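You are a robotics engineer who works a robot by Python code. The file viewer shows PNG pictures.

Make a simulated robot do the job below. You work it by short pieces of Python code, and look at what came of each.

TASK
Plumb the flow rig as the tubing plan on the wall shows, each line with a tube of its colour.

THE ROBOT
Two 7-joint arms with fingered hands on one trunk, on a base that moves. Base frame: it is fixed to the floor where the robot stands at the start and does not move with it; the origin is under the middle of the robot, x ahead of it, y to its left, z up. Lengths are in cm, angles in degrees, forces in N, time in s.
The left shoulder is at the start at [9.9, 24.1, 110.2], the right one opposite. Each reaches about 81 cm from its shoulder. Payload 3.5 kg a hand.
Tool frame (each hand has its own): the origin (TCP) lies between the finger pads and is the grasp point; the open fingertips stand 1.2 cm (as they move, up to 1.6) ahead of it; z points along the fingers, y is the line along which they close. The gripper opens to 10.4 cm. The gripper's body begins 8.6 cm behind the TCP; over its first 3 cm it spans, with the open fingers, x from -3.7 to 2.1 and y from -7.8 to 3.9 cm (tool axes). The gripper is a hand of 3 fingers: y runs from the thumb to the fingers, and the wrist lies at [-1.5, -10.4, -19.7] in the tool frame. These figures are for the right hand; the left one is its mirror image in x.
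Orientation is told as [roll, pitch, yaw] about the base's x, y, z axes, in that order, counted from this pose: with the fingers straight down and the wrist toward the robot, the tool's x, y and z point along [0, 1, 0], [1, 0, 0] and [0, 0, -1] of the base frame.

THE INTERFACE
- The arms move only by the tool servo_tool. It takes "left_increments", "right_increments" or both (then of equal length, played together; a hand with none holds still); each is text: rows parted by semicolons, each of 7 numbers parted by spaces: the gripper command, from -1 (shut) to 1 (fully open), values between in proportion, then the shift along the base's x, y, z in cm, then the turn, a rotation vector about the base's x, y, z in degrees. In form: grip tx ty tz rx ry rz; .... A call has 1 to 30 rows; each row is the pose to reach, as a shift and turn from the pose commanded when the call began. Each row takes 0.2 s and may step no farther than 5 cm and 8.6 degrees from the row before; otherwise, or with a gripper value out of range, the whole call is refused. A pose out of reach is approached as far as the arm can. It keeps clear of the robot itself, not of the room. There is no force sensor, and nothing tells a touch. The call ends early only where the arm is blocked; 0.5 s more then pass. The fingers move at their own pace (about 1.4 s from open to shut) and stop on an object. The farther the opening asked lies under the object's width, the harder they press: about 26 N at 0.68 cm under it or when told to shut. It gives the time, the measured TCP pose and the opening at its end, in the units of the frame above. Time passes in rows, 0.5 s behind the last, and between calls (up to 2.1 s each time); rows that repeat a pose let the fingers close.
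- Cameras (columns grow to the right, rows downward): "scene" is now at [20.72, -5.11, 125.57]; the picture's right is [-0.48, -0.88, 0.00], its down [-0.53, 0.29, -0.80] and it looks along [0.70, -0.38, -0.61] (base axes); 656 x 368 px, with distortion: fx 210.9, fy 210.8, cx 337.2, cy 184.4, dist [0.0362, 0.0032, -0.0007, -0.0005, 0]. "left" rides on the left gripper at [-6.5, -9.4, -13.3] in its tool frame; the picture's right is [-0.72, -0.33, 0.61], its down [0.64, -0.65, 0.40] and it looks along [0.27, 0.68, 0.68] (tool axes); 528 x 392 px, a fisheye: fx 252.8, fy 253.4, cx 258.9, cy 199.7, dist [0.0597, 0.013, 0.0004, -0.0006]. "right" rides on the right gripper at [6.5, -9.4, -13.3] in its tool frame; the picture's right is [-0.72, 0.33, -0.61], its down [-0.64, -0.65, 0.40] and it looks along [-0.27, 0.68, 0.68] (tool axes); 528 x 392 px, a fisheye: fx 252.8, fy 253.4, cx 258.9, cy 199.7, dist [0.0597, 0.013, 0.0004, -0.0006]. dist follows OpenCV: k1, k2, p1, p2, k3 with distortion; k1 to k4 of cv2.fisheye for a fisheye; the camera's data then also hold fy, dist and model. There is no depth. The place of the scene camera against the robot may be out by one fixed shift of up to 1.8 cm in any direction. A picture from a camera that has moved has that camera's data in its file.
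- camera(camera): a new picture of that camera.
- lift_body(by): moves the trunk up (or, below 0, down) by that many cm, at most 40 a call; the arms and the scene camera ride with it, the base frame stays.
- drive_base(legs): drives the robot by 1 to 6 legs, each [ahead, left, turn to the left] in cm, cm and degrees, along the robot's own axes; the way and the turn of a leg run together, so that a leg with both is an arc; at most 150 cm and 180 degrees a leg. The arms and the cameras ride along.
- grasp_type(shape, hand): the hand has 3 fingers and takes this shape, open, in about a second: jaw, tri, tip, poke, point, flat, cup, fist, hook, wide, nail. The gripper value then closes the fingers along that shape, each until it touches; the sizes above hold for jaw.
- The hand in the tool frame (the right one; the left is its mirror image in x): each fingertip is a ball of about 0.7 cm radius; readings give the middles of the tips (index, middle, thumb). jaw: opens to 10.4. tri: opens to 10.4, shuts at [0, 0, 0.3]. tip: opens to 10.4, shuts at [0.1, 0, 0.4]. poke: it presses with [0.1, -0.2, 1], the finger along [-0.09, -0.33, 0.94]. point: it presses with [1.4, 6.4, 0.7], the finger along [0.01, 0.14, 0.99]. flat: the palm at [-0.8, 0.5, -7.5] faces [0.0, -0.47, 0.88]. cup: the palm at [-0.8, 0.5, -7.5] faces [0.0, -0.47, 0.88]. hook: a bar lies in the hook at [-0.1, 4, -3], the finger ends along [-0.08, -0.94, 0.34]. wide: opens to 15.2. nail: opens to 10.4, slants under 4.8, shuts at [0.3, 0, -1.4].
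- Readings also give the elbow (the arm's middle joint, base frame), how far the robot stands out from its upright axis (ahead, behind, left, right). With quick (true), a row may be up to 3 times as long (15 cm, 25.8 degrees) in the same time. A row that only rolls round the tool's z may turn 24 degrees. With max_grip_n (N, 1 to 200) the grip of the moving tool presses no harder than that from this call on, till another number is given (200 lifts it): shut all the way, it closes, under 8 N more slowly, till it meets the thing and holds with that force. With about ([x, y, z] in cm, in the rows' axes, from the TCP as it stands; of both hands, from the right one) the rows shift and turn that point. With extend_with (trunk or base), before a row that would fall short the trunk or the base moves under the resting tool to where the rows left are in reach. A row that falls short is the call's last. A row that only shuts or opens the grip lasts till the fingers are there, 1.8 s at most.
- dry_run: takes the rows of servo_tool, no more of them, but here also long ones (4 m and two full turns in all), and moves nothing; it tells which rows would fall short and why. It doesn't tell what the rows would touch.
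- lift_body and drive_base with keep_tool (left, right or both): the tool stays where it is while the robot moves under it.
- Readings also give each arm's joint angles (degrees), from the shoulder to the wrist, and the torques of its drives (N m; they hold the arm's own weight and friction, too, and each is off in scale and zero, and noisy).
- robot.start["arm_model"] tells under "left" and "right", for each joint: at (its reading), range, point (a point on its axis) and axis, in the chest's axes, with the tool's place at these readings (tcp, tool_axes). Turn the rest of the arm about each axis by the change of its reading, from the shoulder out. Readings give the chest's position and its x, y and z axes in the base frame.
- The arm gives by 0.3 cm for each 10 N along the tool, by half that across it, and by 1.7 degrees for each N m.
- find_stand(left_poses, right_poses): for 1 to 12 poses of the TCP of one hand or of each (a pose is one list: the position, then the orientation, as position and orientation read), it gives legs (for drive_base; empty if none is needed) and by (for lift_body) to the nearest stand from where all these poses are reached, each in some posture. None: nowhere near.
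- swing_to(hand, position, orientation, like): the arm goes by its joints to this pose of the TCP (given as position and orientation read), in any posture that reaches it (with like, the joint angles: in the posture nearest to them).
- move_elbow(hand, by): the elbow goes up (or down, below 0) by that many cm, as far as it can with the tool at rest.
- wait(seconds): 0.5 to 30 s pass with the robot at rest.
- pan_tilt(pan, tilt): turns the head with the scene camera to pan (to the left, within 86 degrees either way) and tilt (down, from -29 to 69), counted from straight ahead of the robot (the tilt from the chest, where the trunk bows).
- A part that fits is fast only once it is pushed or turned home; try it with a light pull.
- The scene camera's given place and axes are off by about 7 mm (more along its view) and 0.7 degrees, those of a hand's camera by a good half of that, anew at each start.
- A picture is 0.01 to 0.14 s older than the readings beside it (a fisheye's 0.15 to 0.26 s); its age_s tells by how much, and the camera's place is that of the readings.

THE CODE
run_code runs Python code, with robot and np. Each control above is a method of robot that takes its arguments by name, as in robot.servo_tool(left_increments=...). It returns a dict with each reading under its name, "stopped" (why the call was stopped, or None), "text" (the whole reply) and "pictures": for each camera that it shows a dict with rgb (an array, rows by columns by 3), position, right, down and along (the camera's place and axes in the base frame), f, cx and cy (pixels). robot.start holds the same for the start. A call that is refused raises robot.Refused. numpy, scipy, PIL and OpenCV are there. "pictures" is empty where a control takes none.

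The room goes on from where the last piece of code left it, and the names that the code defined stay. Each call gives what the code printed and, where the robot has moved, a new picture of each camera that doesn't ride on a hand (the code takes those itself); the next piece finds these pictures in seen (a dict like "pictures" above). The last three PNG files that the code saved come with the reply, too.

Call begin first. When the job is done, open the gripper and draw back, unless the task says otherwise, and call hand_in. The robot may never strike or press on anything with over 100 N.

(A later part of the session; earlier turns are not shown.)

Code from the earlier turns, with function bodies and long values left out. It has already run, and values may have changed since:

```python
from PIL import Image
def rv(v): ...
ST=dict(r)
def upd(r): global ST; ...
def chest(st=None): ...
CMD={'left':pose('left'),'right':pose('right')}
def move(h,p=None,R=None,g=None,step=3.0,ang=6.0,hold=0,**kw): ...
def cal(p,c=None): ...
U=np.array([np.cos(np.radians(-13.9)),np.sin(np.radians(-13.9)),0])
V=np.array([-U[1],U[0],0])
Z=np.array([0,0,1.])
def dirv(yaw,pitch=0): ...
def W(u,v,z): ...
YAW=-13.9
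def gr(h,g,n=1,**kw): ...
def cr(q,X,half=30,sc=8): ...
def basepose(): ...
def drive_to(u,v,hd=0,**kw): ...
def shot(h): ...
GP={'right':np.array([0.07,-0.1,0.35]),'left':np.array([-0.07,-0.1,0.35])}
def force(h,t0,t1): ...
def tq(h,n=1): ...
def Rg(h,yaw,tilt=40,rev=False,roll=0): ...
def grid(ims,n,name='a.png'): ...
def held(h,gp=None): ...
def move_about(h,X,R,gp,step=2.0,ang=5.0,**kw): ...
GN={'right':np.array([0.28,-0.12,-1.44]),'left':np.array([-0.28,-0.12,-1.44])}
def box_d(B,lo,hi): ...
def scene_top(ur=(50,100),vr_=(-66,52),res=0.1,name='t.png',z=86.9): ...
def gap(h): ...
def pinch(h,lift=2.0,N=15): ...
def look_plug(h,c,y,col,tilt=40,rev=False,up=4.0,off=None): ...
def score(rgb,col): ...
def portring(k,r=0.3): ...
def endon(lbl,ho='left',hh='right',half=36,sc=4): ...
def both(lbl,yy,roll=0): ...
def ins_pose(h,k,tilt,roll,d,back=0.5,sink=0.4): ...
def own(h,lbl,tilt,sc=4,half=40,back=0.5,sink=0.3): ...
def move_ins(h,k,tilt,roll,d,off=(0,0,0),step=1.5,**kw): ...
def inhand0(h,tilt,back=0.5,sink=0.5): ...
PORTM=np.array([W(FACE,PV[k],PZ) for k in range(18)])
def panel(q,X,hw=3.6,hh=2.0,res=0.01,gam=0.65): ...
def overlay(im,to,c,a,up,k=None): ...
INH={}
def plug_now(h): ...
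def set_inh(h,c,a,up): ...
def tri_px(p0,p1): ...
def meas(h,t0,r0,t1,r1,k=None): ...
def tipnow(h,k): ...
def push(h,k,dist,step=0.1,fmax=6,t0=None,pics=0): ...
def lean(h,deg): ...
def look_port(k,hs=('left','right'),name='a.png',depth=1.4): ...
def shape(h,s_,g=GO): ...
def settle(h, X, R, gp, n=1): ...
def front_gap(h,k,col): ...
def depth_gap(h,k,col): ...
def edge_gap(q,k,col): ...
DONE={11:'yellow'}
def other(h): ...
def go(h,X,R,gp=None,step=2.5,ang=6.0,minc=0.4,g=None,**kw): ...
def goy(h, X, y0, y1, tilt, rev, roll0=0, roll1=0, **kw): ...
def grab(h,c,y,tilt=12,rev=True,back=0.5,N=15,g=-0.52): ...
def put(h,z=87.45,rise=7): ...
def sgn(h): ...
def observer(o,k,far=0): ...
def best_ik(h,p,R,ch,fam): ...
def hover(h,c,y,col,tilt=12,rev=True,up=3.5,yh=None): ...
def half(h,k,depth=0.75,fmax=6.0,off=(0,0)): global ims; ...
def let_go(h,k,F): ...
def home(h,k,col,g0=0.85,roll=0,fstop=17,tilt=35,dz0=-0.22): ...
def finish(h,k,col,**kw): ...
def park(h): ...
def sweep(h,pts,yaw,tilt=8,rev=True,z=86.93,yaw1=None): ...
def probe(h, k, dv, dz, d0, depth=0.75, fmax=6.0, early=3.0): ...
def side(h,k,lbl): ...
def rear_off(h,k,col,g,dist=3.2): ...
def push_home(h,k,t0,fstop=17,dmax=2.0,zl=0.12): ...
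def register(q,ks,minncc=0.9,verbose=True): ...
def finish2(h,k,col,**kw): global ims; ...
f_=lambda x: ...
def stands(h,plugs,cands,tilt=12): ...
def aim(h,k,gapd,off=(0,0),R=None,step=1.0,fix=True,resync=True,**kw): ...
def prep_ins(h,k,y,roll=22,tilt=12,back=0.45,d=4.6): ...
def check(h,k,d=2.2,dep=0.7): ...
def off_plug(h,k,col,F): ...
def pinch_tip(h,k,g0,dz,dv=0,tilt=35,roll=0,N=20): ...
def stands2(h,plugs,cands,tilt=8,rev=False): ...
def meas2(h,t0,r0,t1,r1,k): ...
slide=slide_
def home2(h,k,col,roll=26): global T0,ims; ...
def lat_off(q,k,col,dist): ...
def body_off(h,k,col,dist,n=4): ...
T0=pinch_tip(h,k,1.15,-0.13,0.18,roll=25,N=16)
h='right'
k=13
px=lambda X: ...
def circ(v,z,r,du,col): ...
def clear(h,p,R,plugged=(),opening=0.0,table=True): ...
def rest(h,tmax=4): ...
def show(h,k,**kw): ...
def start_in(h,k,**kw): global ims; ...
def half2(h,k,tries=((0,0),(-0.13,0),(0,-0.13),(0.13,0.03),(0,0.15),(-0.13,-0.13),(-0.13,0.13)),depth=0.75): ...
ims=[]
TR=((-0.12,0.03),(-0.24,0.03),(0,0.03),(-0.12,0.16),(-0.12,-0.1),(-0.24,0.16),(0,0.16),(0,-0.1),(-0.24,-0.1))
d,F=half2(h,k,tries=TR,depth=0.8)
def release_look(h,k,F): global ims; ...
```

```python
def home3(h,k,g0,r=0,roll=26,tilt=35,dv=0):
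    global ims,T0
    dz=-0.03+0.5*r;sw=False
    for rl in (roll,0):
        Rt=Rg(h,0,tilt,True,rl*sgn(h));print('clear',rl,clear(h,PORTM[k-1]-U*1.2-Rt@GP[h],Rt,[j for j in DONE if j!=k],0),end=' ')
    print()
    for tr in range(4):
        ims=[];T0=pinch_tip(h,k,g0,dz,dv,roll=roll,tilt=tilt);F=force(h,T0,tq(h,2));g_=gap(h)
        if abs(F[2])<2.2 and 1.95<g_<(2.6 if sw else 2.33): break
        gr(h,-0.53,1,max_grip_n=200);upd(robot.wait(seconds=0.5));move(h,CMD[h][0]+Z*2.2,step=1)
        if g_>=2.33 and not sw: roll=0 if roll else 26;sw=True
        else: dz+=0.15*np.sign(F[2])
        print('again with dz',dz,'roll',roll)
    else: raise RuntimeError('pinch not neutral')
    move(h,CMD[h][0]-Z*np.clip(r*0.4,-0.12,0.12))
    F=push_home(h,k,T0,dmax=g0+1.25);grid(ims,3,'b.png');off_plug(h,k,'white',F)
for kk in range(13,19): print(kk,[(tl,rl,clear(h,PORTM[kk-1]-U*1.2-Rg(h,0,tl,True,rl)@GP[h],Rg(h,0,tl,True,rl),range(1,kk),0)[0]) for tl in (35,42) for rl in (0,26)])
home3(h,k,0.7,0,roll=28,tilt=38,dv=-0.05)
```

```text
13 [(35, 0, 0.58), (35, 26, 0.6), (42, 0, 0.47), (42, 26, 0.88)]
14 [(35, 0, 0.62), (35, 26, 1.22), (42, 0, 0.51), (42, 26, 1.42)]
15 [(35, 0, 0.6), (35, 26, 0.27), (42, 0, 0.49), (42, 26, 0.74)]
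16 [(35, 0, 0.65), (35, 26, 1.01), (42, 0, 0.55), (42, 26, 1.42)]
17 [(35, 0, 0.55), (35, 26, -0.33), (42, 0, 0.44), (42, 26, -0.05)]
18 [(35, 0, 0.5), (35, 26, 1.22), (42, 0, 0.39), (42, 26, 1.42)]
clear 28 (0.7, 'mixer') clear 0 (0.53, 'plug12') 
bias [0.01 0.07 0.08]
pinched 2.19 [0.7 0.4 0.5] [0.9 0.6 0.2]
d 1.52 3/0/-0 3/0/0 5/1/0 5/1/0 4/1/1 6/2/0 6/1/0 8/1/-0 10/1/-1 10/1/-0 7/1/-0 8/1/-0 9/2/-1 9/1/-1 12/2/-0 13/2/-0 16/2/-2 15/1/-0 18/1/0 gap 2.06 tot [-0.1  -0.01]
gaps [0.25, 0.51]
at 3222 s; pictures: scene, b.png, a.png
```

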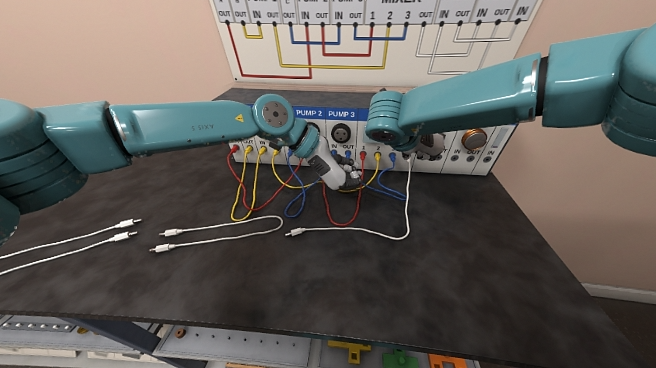

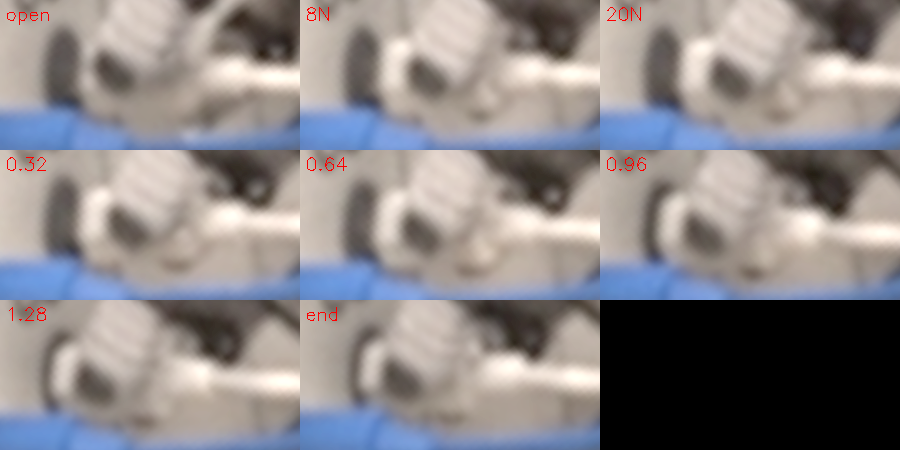

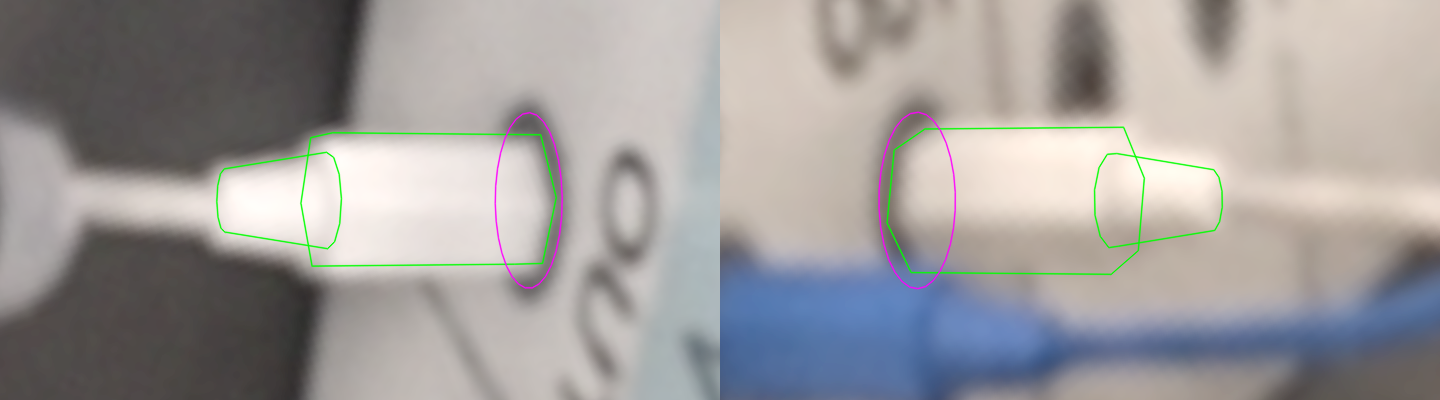

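```python
DONE[13]='white';park('right')
go('left',W(70,8,112),Rg('left',-35,20,True),gp=np.zeros(3))
drive_to(11,10,5)
q=scene_top((48,100),(-50,55),0.08)
```

```text
base [11.1 11.3  5.3]
at 3238 s; pictures: scene, t.png
```

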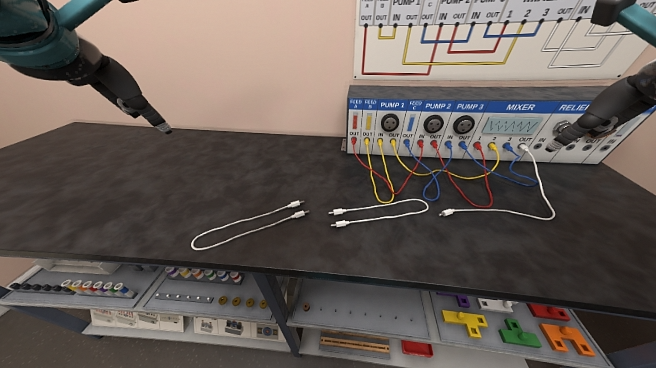

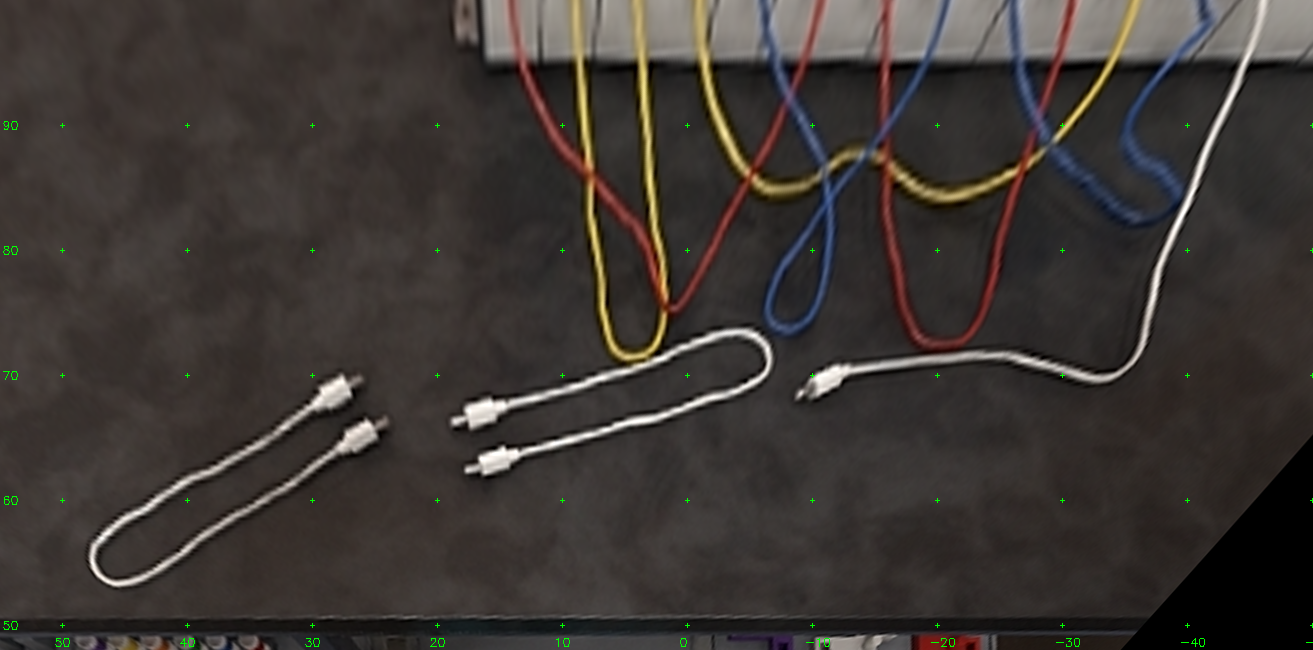

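```python
h='right';ims=[]
stands('right',[(63,15.4,108),(58,15.5,110)],[basepose()],12)
go(h,W(62,0,104),Rg(h,80,12,True),gp=np.zeros(3))
slide(h,W(63,15.4,87),108,'white',W(57.5,15,87),112)
c,y,e=hover(h,W(57.5,15,87),112,'white',tilt=17);grid(ims,2)
```

```text
(np.float64(11.09857226038704), np.float64(11.266099315245153), 5.300000000000001) [32, 24]
plug [62.92 15.51 87.  ] 108.5 fit 0.07
gap 1.88
gap 1.89
plug [57.58 14.96 87.  ] 119.6 fit 0.103
at 3259 s; pictures: scene, a.png
```

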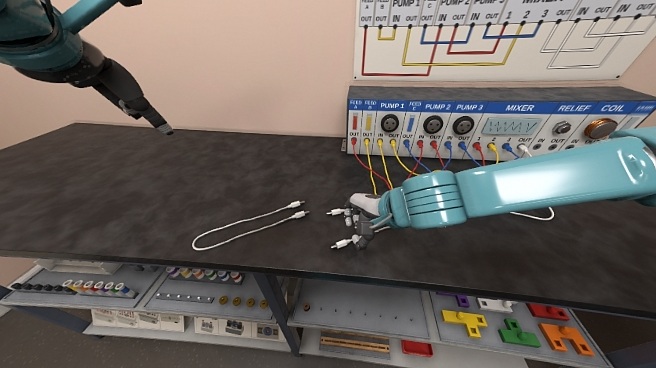

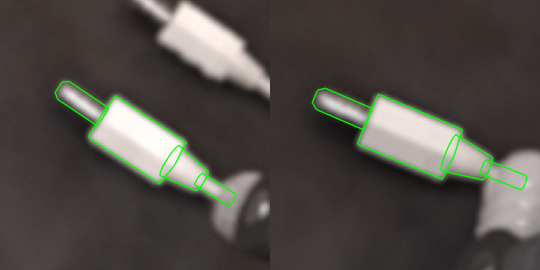

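```python
ims=[];grab(h,c,y,tilt=17,back=0.4);grid(ims,1,'b.png')
go(h,W(58,13,96),Rg(h,105,17,True),step=1.5,ang=4)
go(h,W(59,0,97),Rg(h,70,17,True),step=2,ang=4)
go(h,W(59,-14,96),Rg(h,10,17,True),step=2,ang=4)
drive_to(12,-12,5,keep_tool='right');print(gap(h))
go(h,W(60,-32,94),Rg(h,-20,17,True),step=2,ang=4)
drive_to(17,-30,5,keep_tool='right');print(gap(h))
go(h,W(64,-46,93),Rg(h,-30,17,True,10),step=2,ang=4)
go(h,W(76,-47,92.5),Rg(h,-10,17,True,15),step=2,ang=4)
drive_to(21.5,-31,6,keep_tool='right');print(gap(h))
q=cal(shot(h));Image.fromarray(cr(q,held(h),half=100,sc=3)).save('a.png')
```

```text
touch dz -0.15 [-0.9, 0.1, 0.2, -1.2, -1.8] z 86.76
gap 2.43 2.36
base [ 12.3 -11.7   5.7]
2.21
base [ 17.  -30.9   5.3]
2.2
base [ 21.4 -31.3   5.3]
2.38
at 3299 s; pictures: scene, b.png, a.png
```

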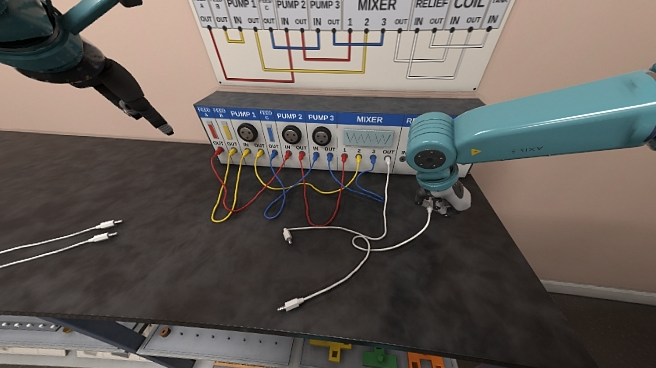

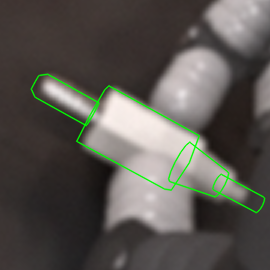

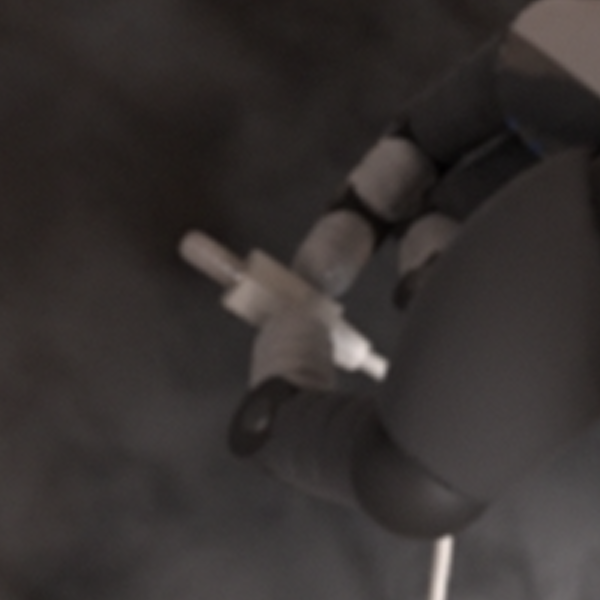

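```python
k=14;PITCH=0
prep_ins(h,k,-10,tilt=17,roll=21,back=0.6)
```

```text
gap 2.33 [114.0, 18.8, -115.1, 67.2, -92.1, 80.6, -28.5]
reg [15, 16] [-0.22  0.03 -0.18 -0.04 -0.    0.03] res 0.19
model tip/rear px [[[510, 200], [73, 200]], [[945, 200], [1360, 199]]]
at 3314 s; pictures: scene, a.png
```

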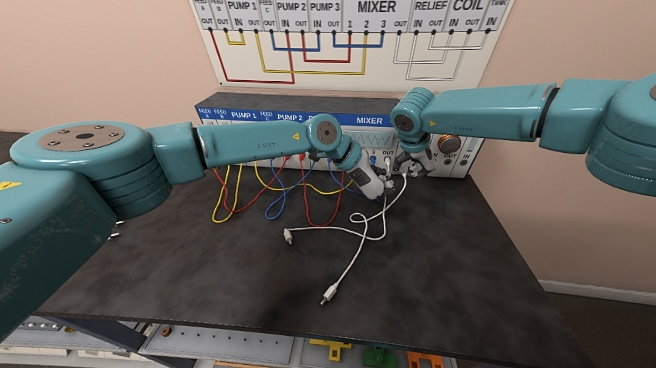

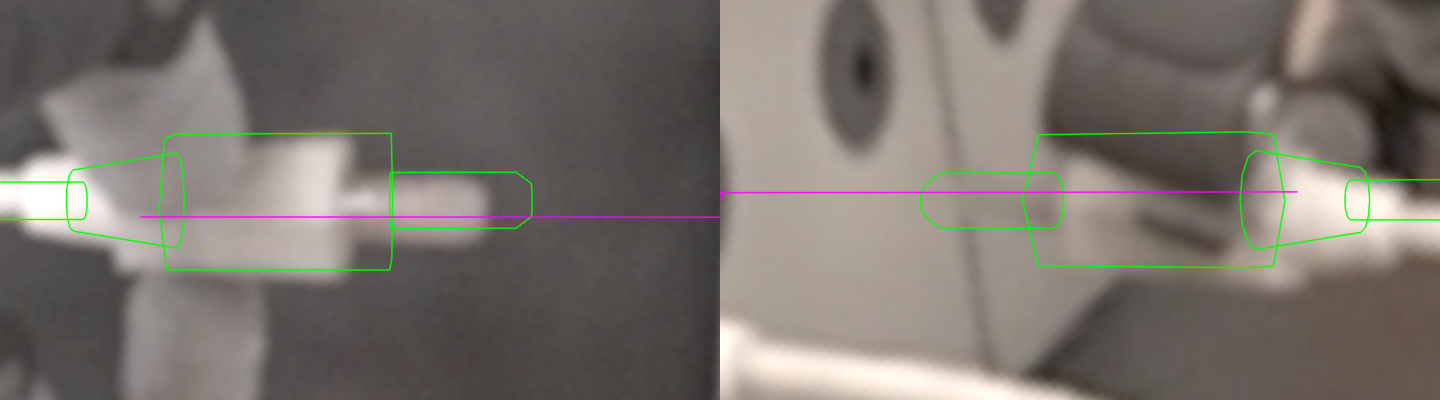

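```python
def boost():
    a=np.array(Image.open('a.png')).astype(float);g=a[:,720:].mean(2);roi=g[140:260,150:300];m=np.median(roi)
    Image.fromarray(np.clip((g-m)*5+140,0,255).astype(np.uint8)).save('b.png')
meas(h,(468,211),(28,197),(980,193),(1392,222),k)
PITCH=1.5;check(h,k,1.7);boost()
```

```text
len 4.40 yaw -1.7 pitch 2.9 in-hand [ 0.16 -0.09  0.43] [0.97 0.01 0.24]
tip-port [-3.47  0.08  0.03]
model tip/rear px [[[511, 202], [79, 197]], [[947, 195], [1357, 209]]]
(0.26, 'relief') [111.7, 16.5, -114.4, 58.7, -91.0, 80.1, -35.8] 2.13
at 3317 s; pictures: scene, a.png, b.png
```

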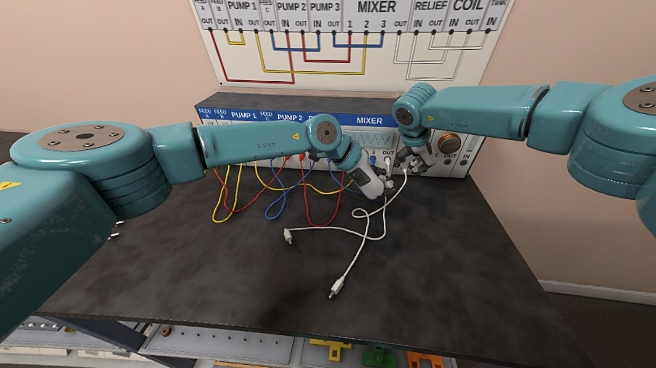

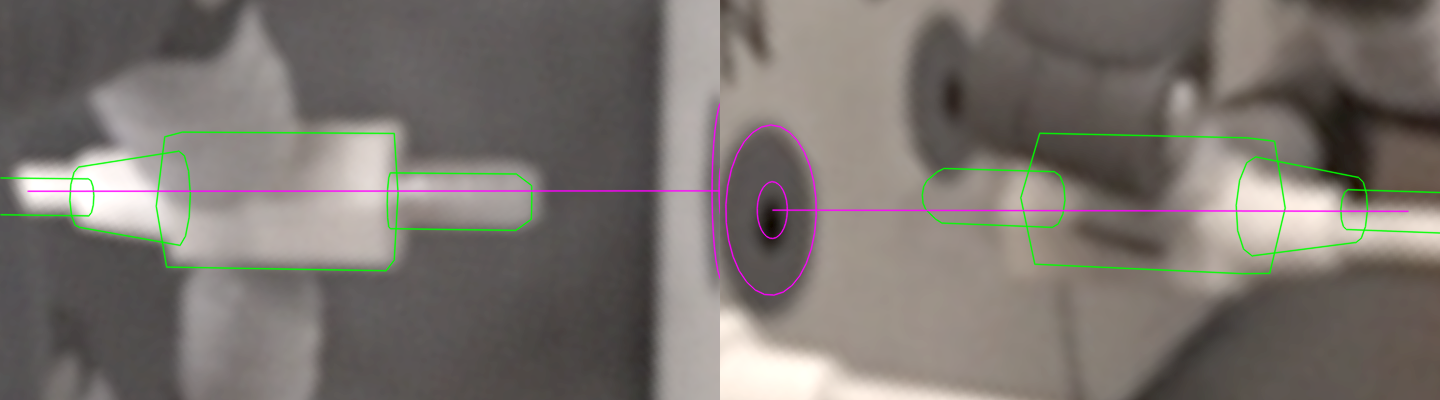

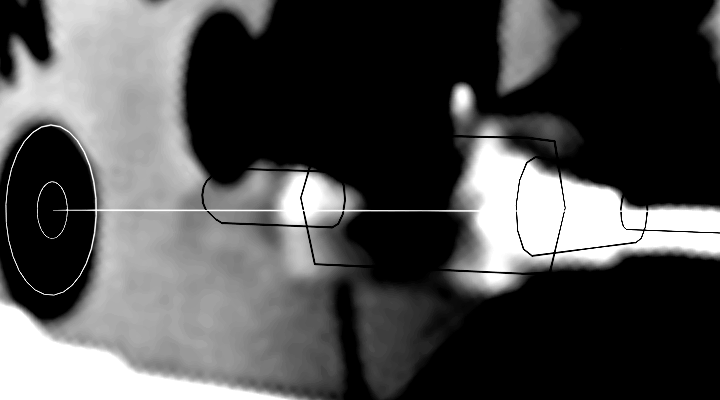

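```python
meas2(h,(520,195),(80,190),(932,205),(1340,216),k)
d,F=half2(h,k,tries=TR,depth=0.75)
look_port(k,(h,other(h)),depth=0.7)
```

```text
len 4.43 yaw -0.7 pitch 0.9 in-hand [ 0.26 -0.16  0.52] [0.97 0.02 0.25]
tip-port [-1.75 -0.01  0.06]
bias [ 0.12 -0.03 -0.09]
-0.5:[ 0.3 -0.1 -0.3] -0.3:[ 0.1 -0.2 -0.1] -0.1:[ 0.4 -0.1  0.2] 0.0:[1.2 0.1 0.3] 0.1:[ 2.  -0.8 -0.4] 0.2:[ 2.9 -0.4 -0.3] 0.3:[ 2.9 -0.  -0.3] 0.4:[ 2.6 -0.  -0. ] 0.5:[ 2.6 -0.   0. ] 0.6:[ 2.9 -0.2 -0.1] 0.7:[ 3.4 -0.2 -0. ] 0.8:[ 3.3 -0.3  0.2] tip [ 0.74 -0.13  0.08]
clear (0.4, 'relief') gap 2.25
at 3335 s; pictures: scene, a.png
```

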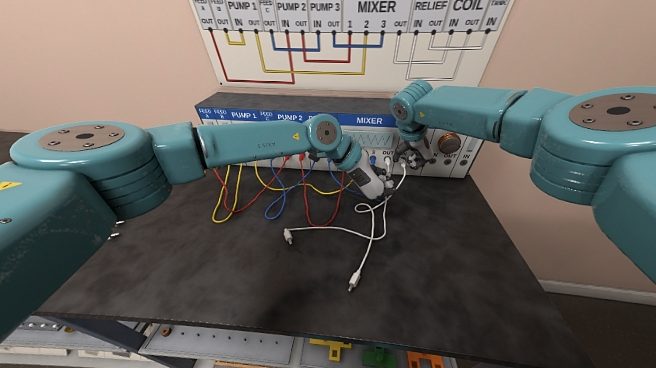

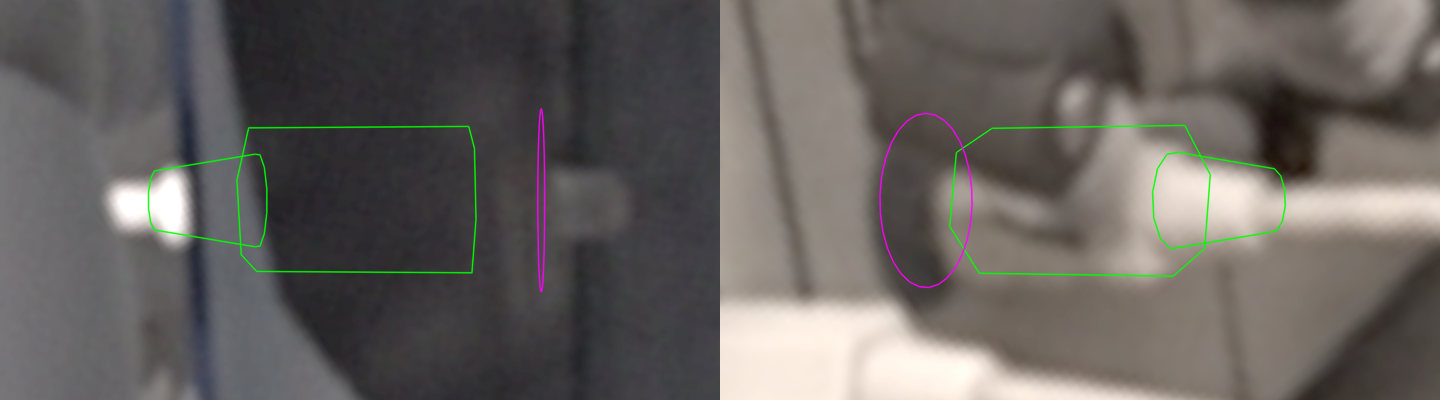

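```python
release_look(h,k,F)
```

```text
at 3348 s; pictures: scene, a.png
```

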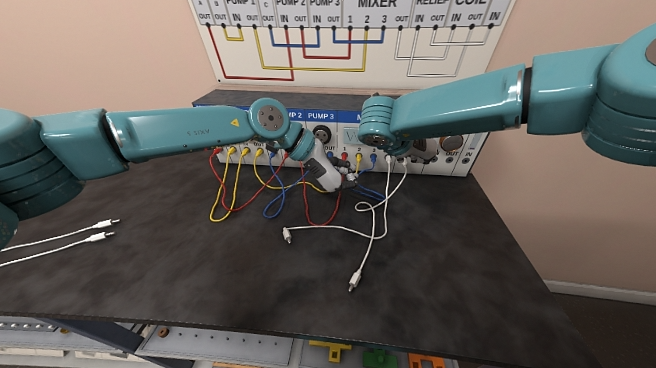

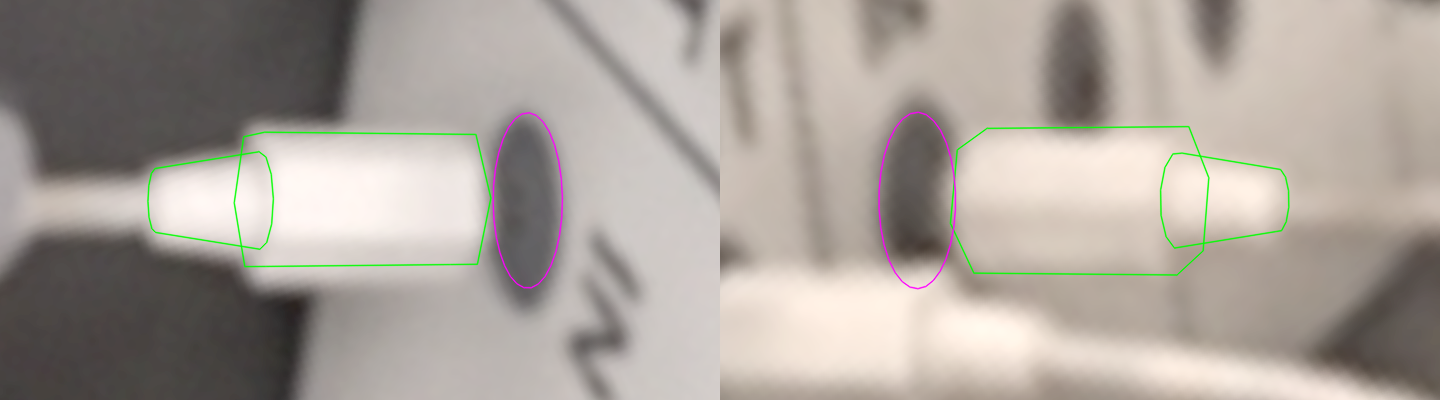

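```python
home3(h,k,0.68,0,roll=0,tilt=35,dv=-0.08)
```

```text
clear 0 (0.62, 'plug13') clear 0 (0.62, 'plug13') 
bias [-0.15 -0.04  0.06]
pinched 2.14 [ 0.6 -0.2 -0.1] [ 0.2 -0.3  0.1]
d 1.36 2/-0/-0 3/-1/-1 5/0/-1 7/1/-1 7/1/-1 7/0/-1 10/-0/-0 10/1/-1 11/-0/0 13/0/0 9/-1/-0 10/-0/-0 11/-0/0 14/0/-1 14/0/-1 16/1/1 18/-1/-1 gap 2.3 tot [ 0.   -0.03]
gaps [0.45, 0.35]
at 3383 s; pictures: scene, b.png, a.png
```

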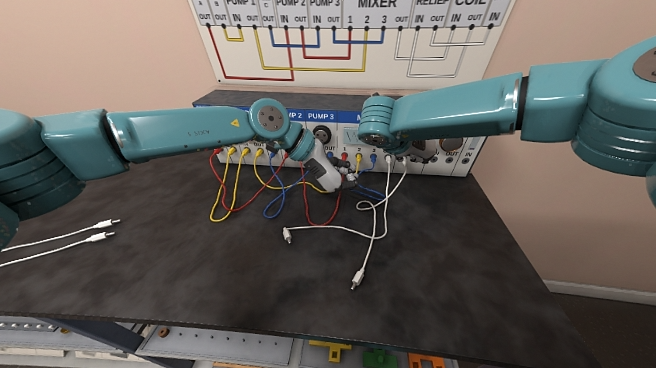

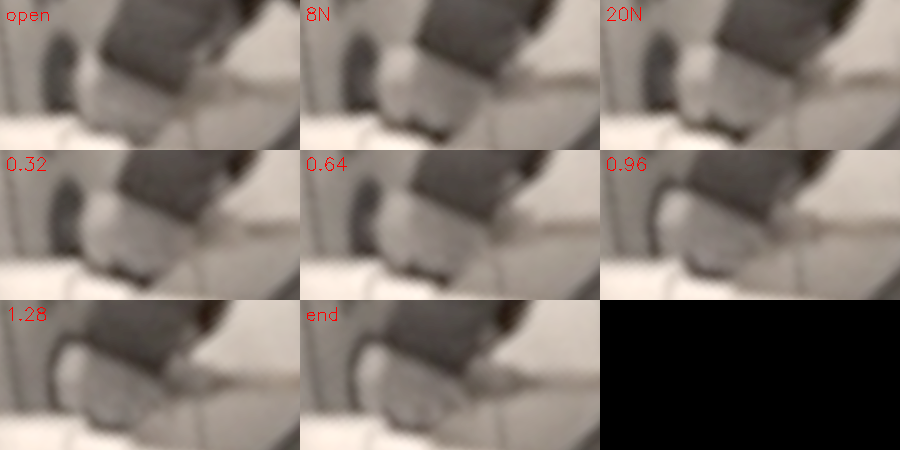

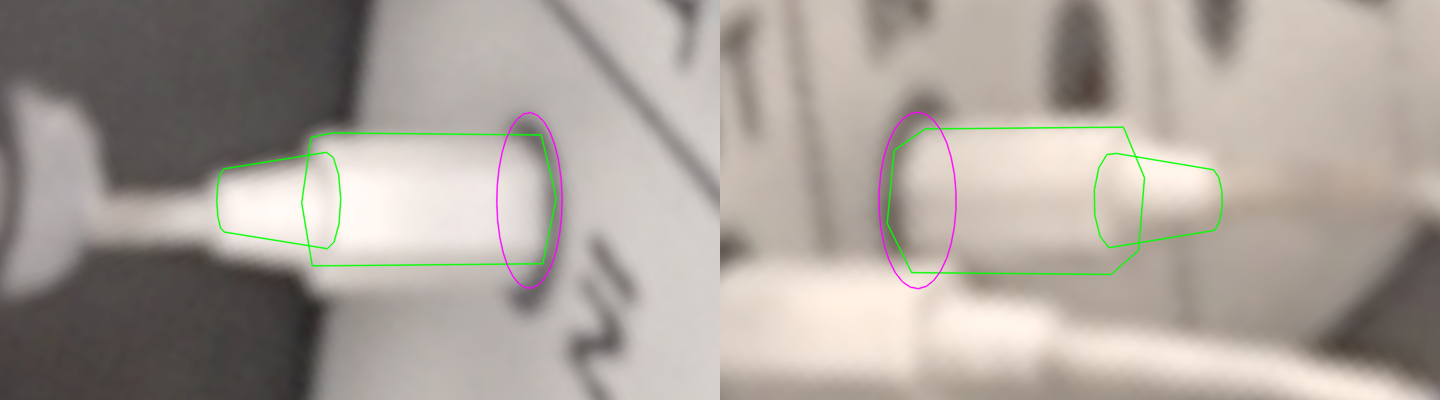

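```python
DONE[14]='white';park('right')
go('left',W(70,2,112),Rg('left',-35,20,True),gp=np.zeros(3))
q=scene_top((48,100),(-66,10),0.08)
upd(robot.pan_tilt(pan=-8,tilt=5));upd(robot.wait(seconds=1.0))
s=shot('scene');Image.fromarray(s['rgb'][20:260,130:530]).resize((1400,840),Image.BICUBIC).save('a.png')
upd(robot.pan_tilt(pan=0,tilt=40))
```

```text
at 3400 s; pictures: scene, t.png, a.png
```

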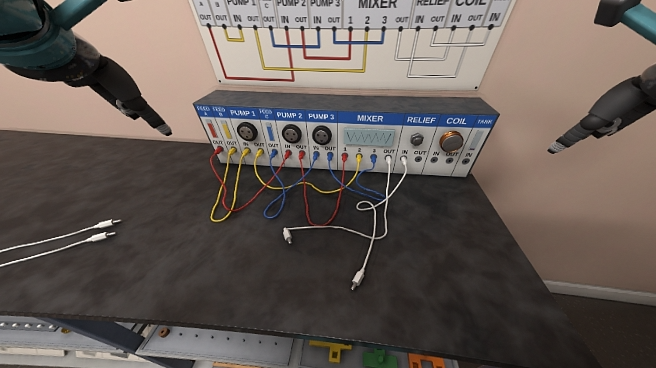

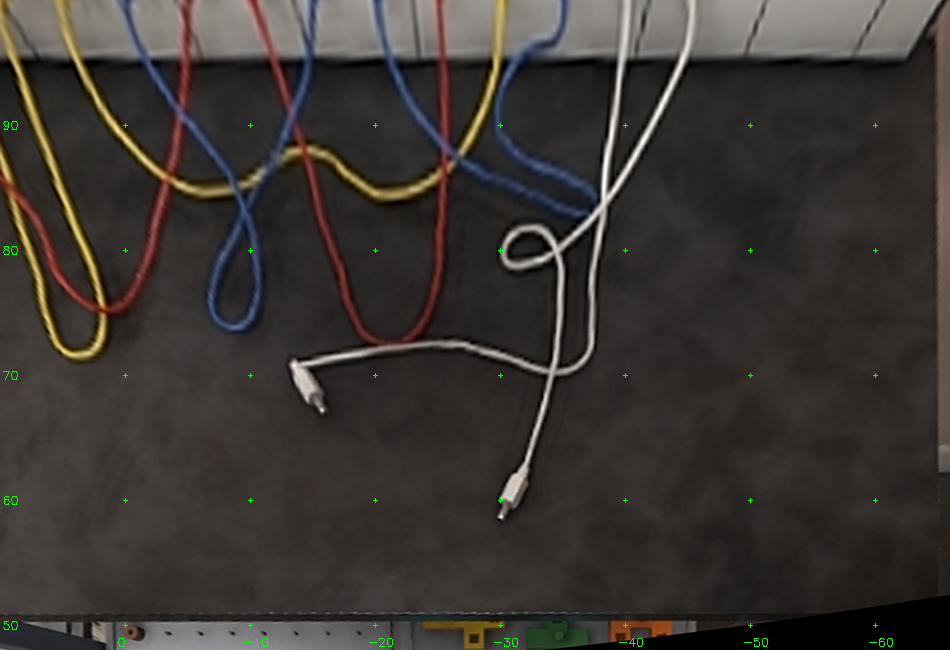

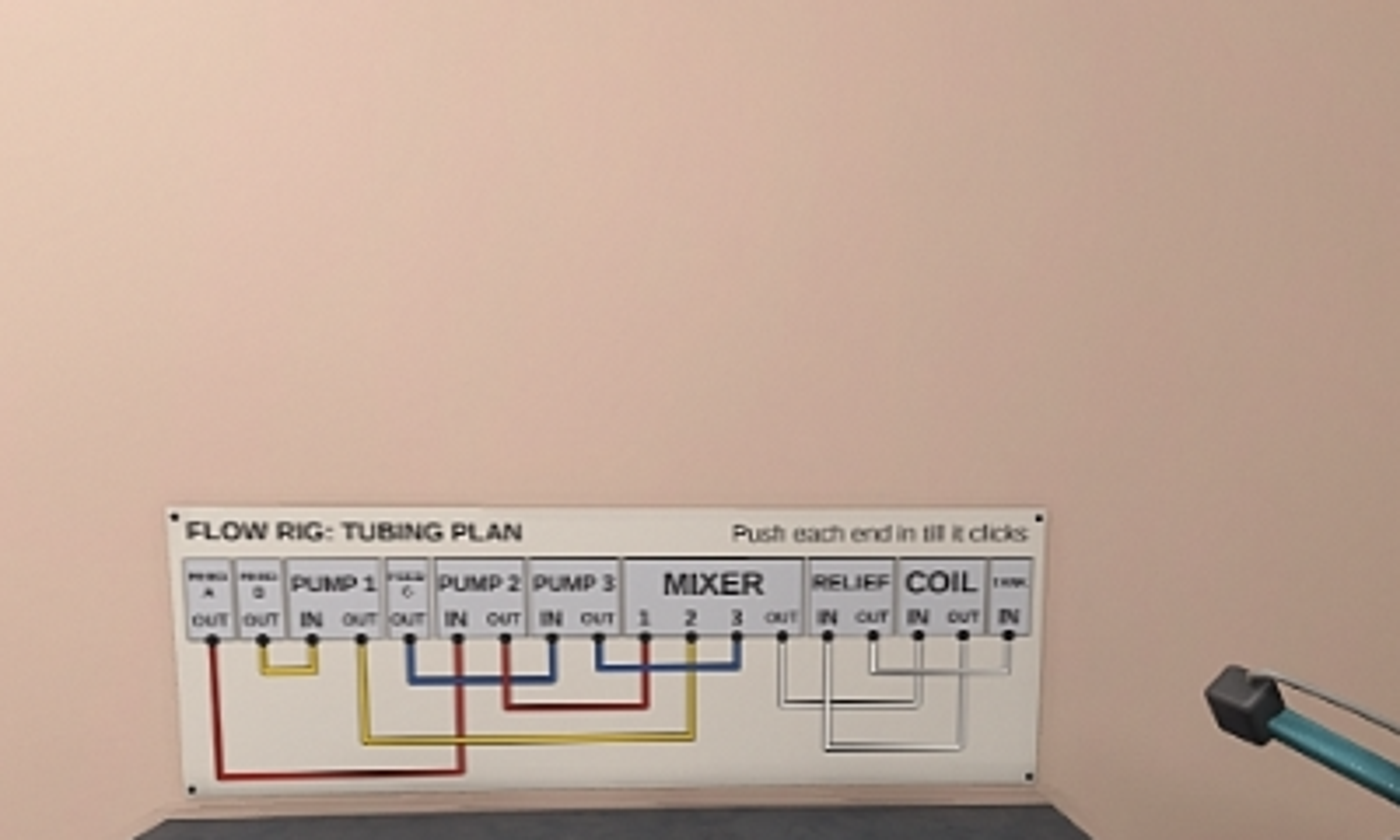

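```python
stands2('right',[(60.6,-31,155),(57,-42,210),(62,-53,280)],[(12,-25,5),(14,-20,5),(12,-15,5)],8,False)
drive_to(12,-22,5)
h='right';ims=[]
go(h,W(62,-34,104),Rg(h,-20,10,True),gp=np.zeros(3))
slide(h,W(60.6,-31,87),155,'white',W(61,-53,87),275,rev=False,via=[(57.5,-36,185),(56.5,-43,225)])
go(h,W(66,-50,110),Rg(h,35,20,True),gp=np.zeros(3))
grid(ims,1)
q=scene_top((48,100),(-66,10),0.08)
```

```text
right (12, -25, 5) [(11, [-63.0, 104.0, -2.0]), (20, [-96.0, 95.0, -27.0]), (13, [-136.0, 66.0, -123.0])]
right (14, -20, 5) [(15, [-64.0, 100.0, 2.0]), (15, [-102.0, 98.0, -28.0]), (12, [-133.0, 59.0, -130.0])]
right (12, -15, 5) [(14, [-68.0, 101.0, -4.0]), (14, [-110.0, 101.0, -39.0]), (21, [-126.0, 51.0, -142.0])]
base [ 12.2 -21.6   5.2]
plug [ 60.5  -30.86  87.  ] 153.3 fit 0.179
gap 2.32
gap 2.26
at 3428 s; pictures: scene, a.png, t.png
```

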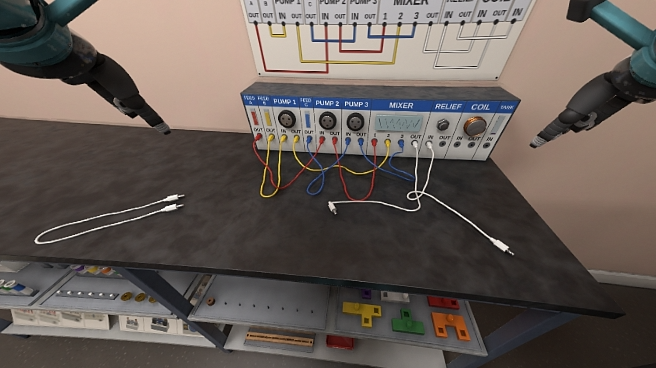

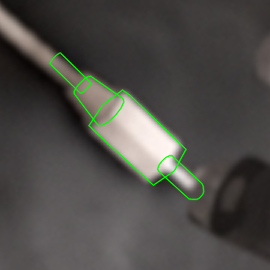

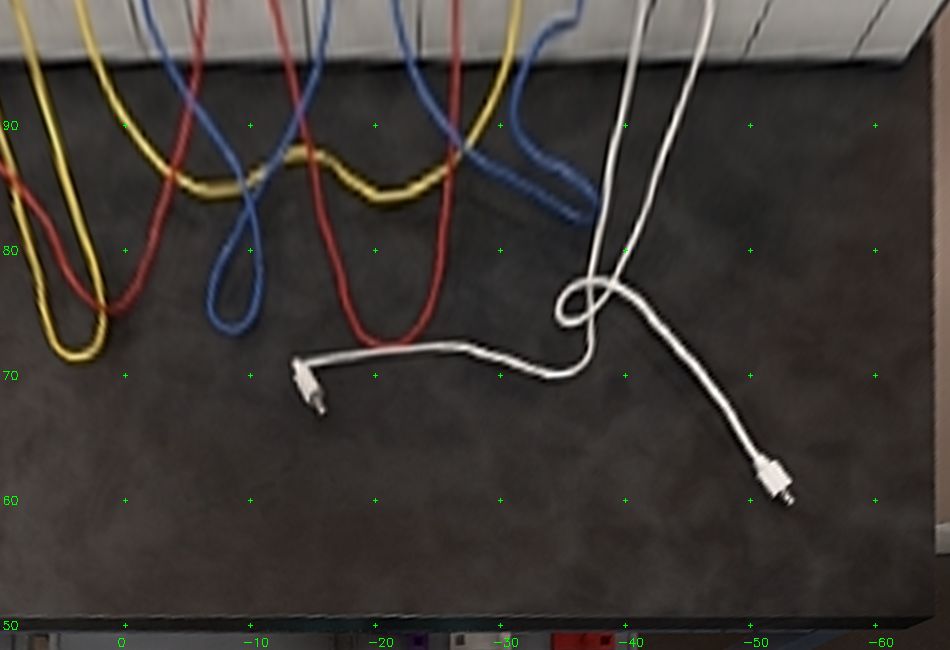

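```python
drive_to(13,12,0)
stands('left',[(65,26.2,-58),(61,-1,-85)],[basepose()],8);stands('right',[(61,-1,-85),(61,-1,-100)],[basepose(),(16,14,5),(18,20,5)],17)
h='left';ims=[]
go(h,W(66,30,104),Rg(h,-58,12,True),gp=np.zeros(3))
slide(h,W(65,26.2,87),-58,'white',W(61,-1,87),-80,via=[(63,18,-90)])
go(h,W(68,34,112),Rg(h,-35,20,True),gp=np.zeros(3))
grid(ims,1)
q=scene_top((48,100),(-40,55),0.08)
```

```text
base [12.8 11.3 -0.3]
(np.float64(12.830271727278852), np.float64(11.261981504344115), -0.29999999999999893) [23, 18]
(np.float64(12.830271727278852), np.float64(11.261981504344115), -0.29999999999999893) [9, 10]
(16, 14, 5) [16, 17]
(18, 20, 5) [16, 17]
plug [64.96 26.06 87.  ] -59.8 fit 0.092
gap 1.58
gap 1.18
at 3455 s; pictures: scene, a.png, t.png
```

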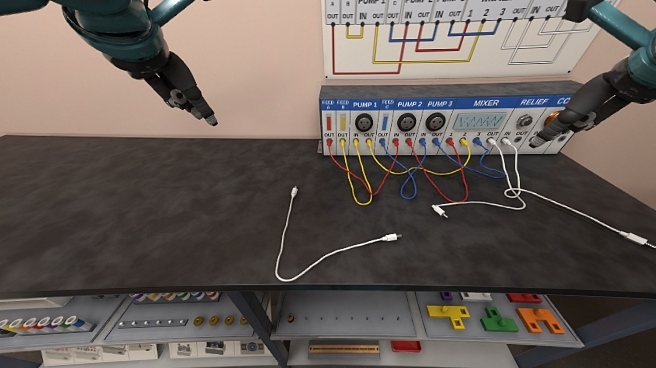

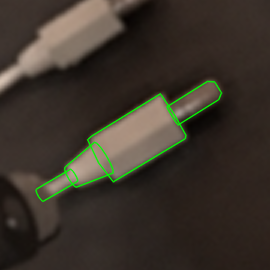

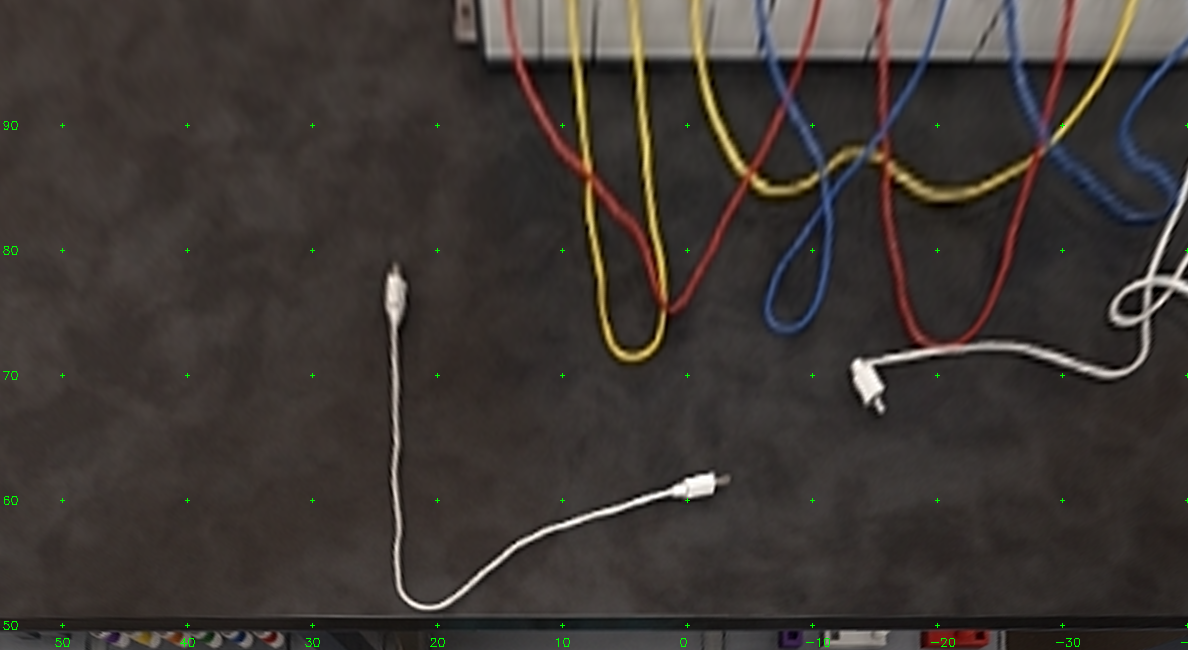

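```python
drive_to(17,14,5)
h='right';ims=[]
go(h,W(66,-10,102),Rg(h,-20,18,True),gp=np.zeros(3))
go(h,W(62,-1,98),Rg(h,-70,18,True),gp=np.zeros(3))
c,y,e=hover(h,W(61.2,-1,87),-78,'white',tilt=18)
assert e<0.22
grab(h,c,y,tilt=18,back=0.45);grid(ims,2,'b.png')
go(h,W(66,-6,93),Rg(h,-65,18,True),step=1.5,ang=4)
go(h,W(67,-16,93),Rg(h,-55,18,True,10),step=1.5,ang=4)
drive_to(17,-8,5,keep_tool='right');print(gap(h))
go(h,W(66,-32,93),Rg(h,-55,18,True,10),step=1.5,ang=4)
drive_to(18,-28,5,keep_tool='right');print(gap(h))
```

```text
base [17.2 13.9  5.1]
plug [60.91 -0.67 87.  ] -78.3 fit 0.205
touch dz -0.35 [0.1, 0.1, -0.0, 0.0, -0.0, -1.1, -2.8] z 86.69
gap 2.45 2.46
base [16.5 -8.   4.8]
2.38
base [ 18.6 -27.7   5. ]
2.49
at 3499 s; pictures: scene, b.png
```

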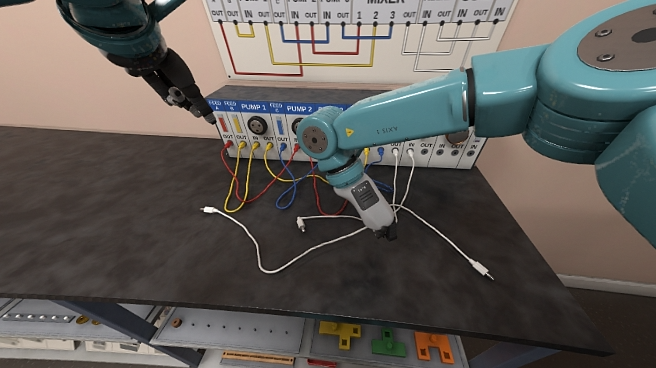

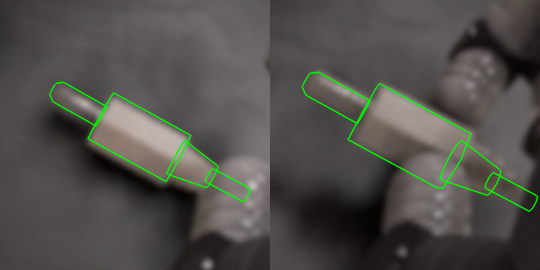

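```python
go(h,W(62,-47,94),Rg(h,-55,18,True,10),step=1.5,ang=4)
go(h,W(70,-52,95),Rg(h,-25,18,True,10),step=1.5,ang=4)
go(h,W(79,-50,94),Rg(h,-5,18,True,15),step=1.5,ang=4)
drive_to(21.5,-34,6,keep_tool='right');print(gap(h),ST['stands out'])
k=15;PITCH=0
prep_ins(h,k,-5,tilt=18,roll=22,back=0.6);boost()
```

```text
base [ 21.2 -34.5   4.6]
2.36 [60.9, 24.0, 49.4, 43.3]
gap 2.35 [117.1, 19.2, -117.1, 67.4, -89.7, 78.7, -29.2]
reg [16] [-0.13 -0.03 -0.03 -0.01 -0.01  0.04] res 0.02
model tip/rear px [[[511, 200], [73, 201]], [[946, 200], [1359, 199]]]
at 3523 s; pictures: scene, a.png, b.png
```

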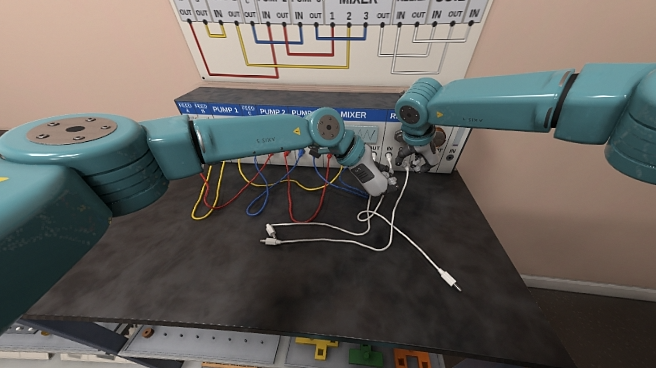

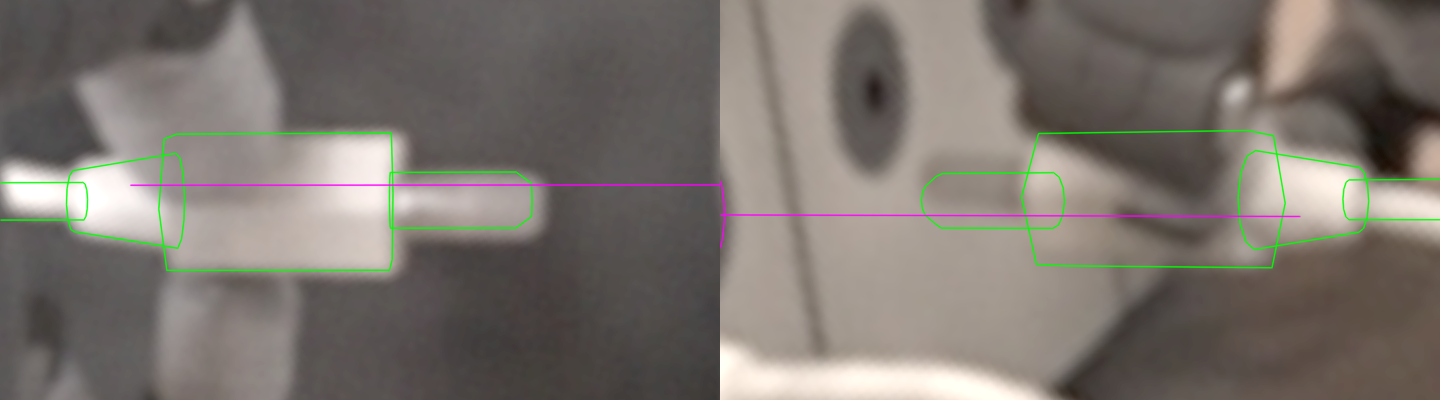

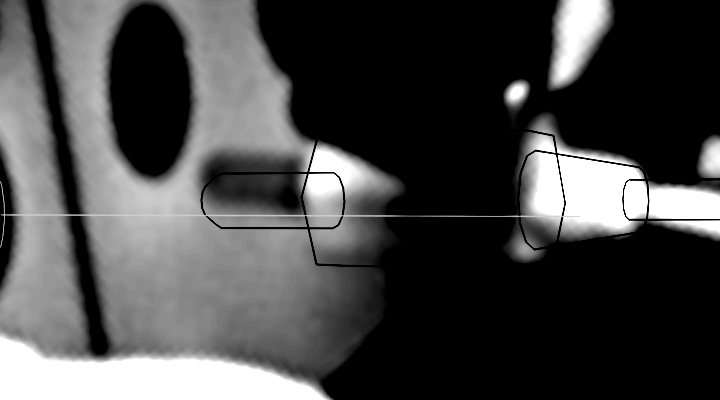

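```python
meas(h,(526,206),(78,194),(945,183),(1358,200),k)
def pose_for(h,k,gapd,droll,pitch,yaw=0):
    c,a,up=INH[h];Rc_=CMD[h][1]
    Ut=dirv(YAW+yaw)*np.cos(np.radians(pitch))+Z*np.sin(np.radians(pitch))
    aw=Rc_@a;w=np.cross(aw,Ut);Rc_=rv(w/max(np.linalg.norm(w),1e-9)*np.degrees(np.arcsin(min(1,np.linalg.norm(w)))))@Rc_
    Rc_=rv(Ut*droll)@Rc_
    return PORTM[k-1]-U*gapd-Rc_@(c+a*2.5),Rc_
def scan(h,k,rolls=(-12,-6,0,8,16,22,28),depth=0.65):
    for pt in (1.5,3):
        print(pt,[(dr,)+clear(h,*pose_for(h,k,-depth,dr,pt),DONE,0.2) for dr in rolls])
scan(h,k)
print(best_ik(h,*pose_for(h,k,-0.65,24,2),chest(),'B'))
```

```text
len 4.46 yaw -1.4 pitch 1.8 in-hand [ 0.6  -0.07  0.5 ] [0.96 0.01 0.27]
tip-port [-2.88 -0.2   0.27]
1.5 [(-12, 0.15, 'relief'), (-6, 0.07, 'relief'), (0, 0.02, 'relief'), (8, 0.03, 'relief'), (16, 0.19, 'relief'), (22, 0.51, 'relief'), (28, 0.73, 'coil')]
3 [(-12, 0.18, 'plug14'), (-6, 0.23, 'relief'), (0, 0.17, 'relief'), (8, 0.19, 'relief'), (16, 0.35, 'relief'), (22, 0.65, 'relief'), (28, 0.91, 'coil')]
(43, [103.0, 28.0, -92.0, 60.0, -91.0, 72.0, -44.0])
at 3523 s; pictures: none, as the robot has not moved
```

```python
p_,R_=pose_for(h,k,-0.65,23,2)
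print([clear(h,p_-(R_[:,2]*2.2+U*0.6)*t,R_,DONE,0.9) for t in (0,0.33,0.66,1)],[clear(h,p_-(R_[:,2]*2.2+U*0.6)+(Z*2-U*4)*t,R_,DONE,0.9) for t in (0.3,0.6,1)])
p_,R_=pose_for(h,k,3.0,23,2);c_,a_,_=INH[h]
move_about(h,PORTM[k-1]-U*3.0,R_,c_+a_*2.5,step=1,ang=3)
PITCH=2;check(h,k,1.7,0.65);boost()
```

```text
[(0.53, 'relief'), (0.84, 'relief'), (1.13, 'relief'), (1.42, 'relief')] [(2.31, 'relief'), (3.41, 'relief'), (4.98, 'relief')]
reg [16] [-0.19 -0.04 -0.03 -0.01 -0.01  0.05] res 0.03
model tip/rear px [[[511, 199], [74, 201]], [[949, 196], [1354, 209]]]
(0.62, 'relief') [111.9, 30.7, -108.9, 68.6, -81.4, 64.9, -38.6] 2.35
at 3529 s; pictures: scene, a.png, b.png
```

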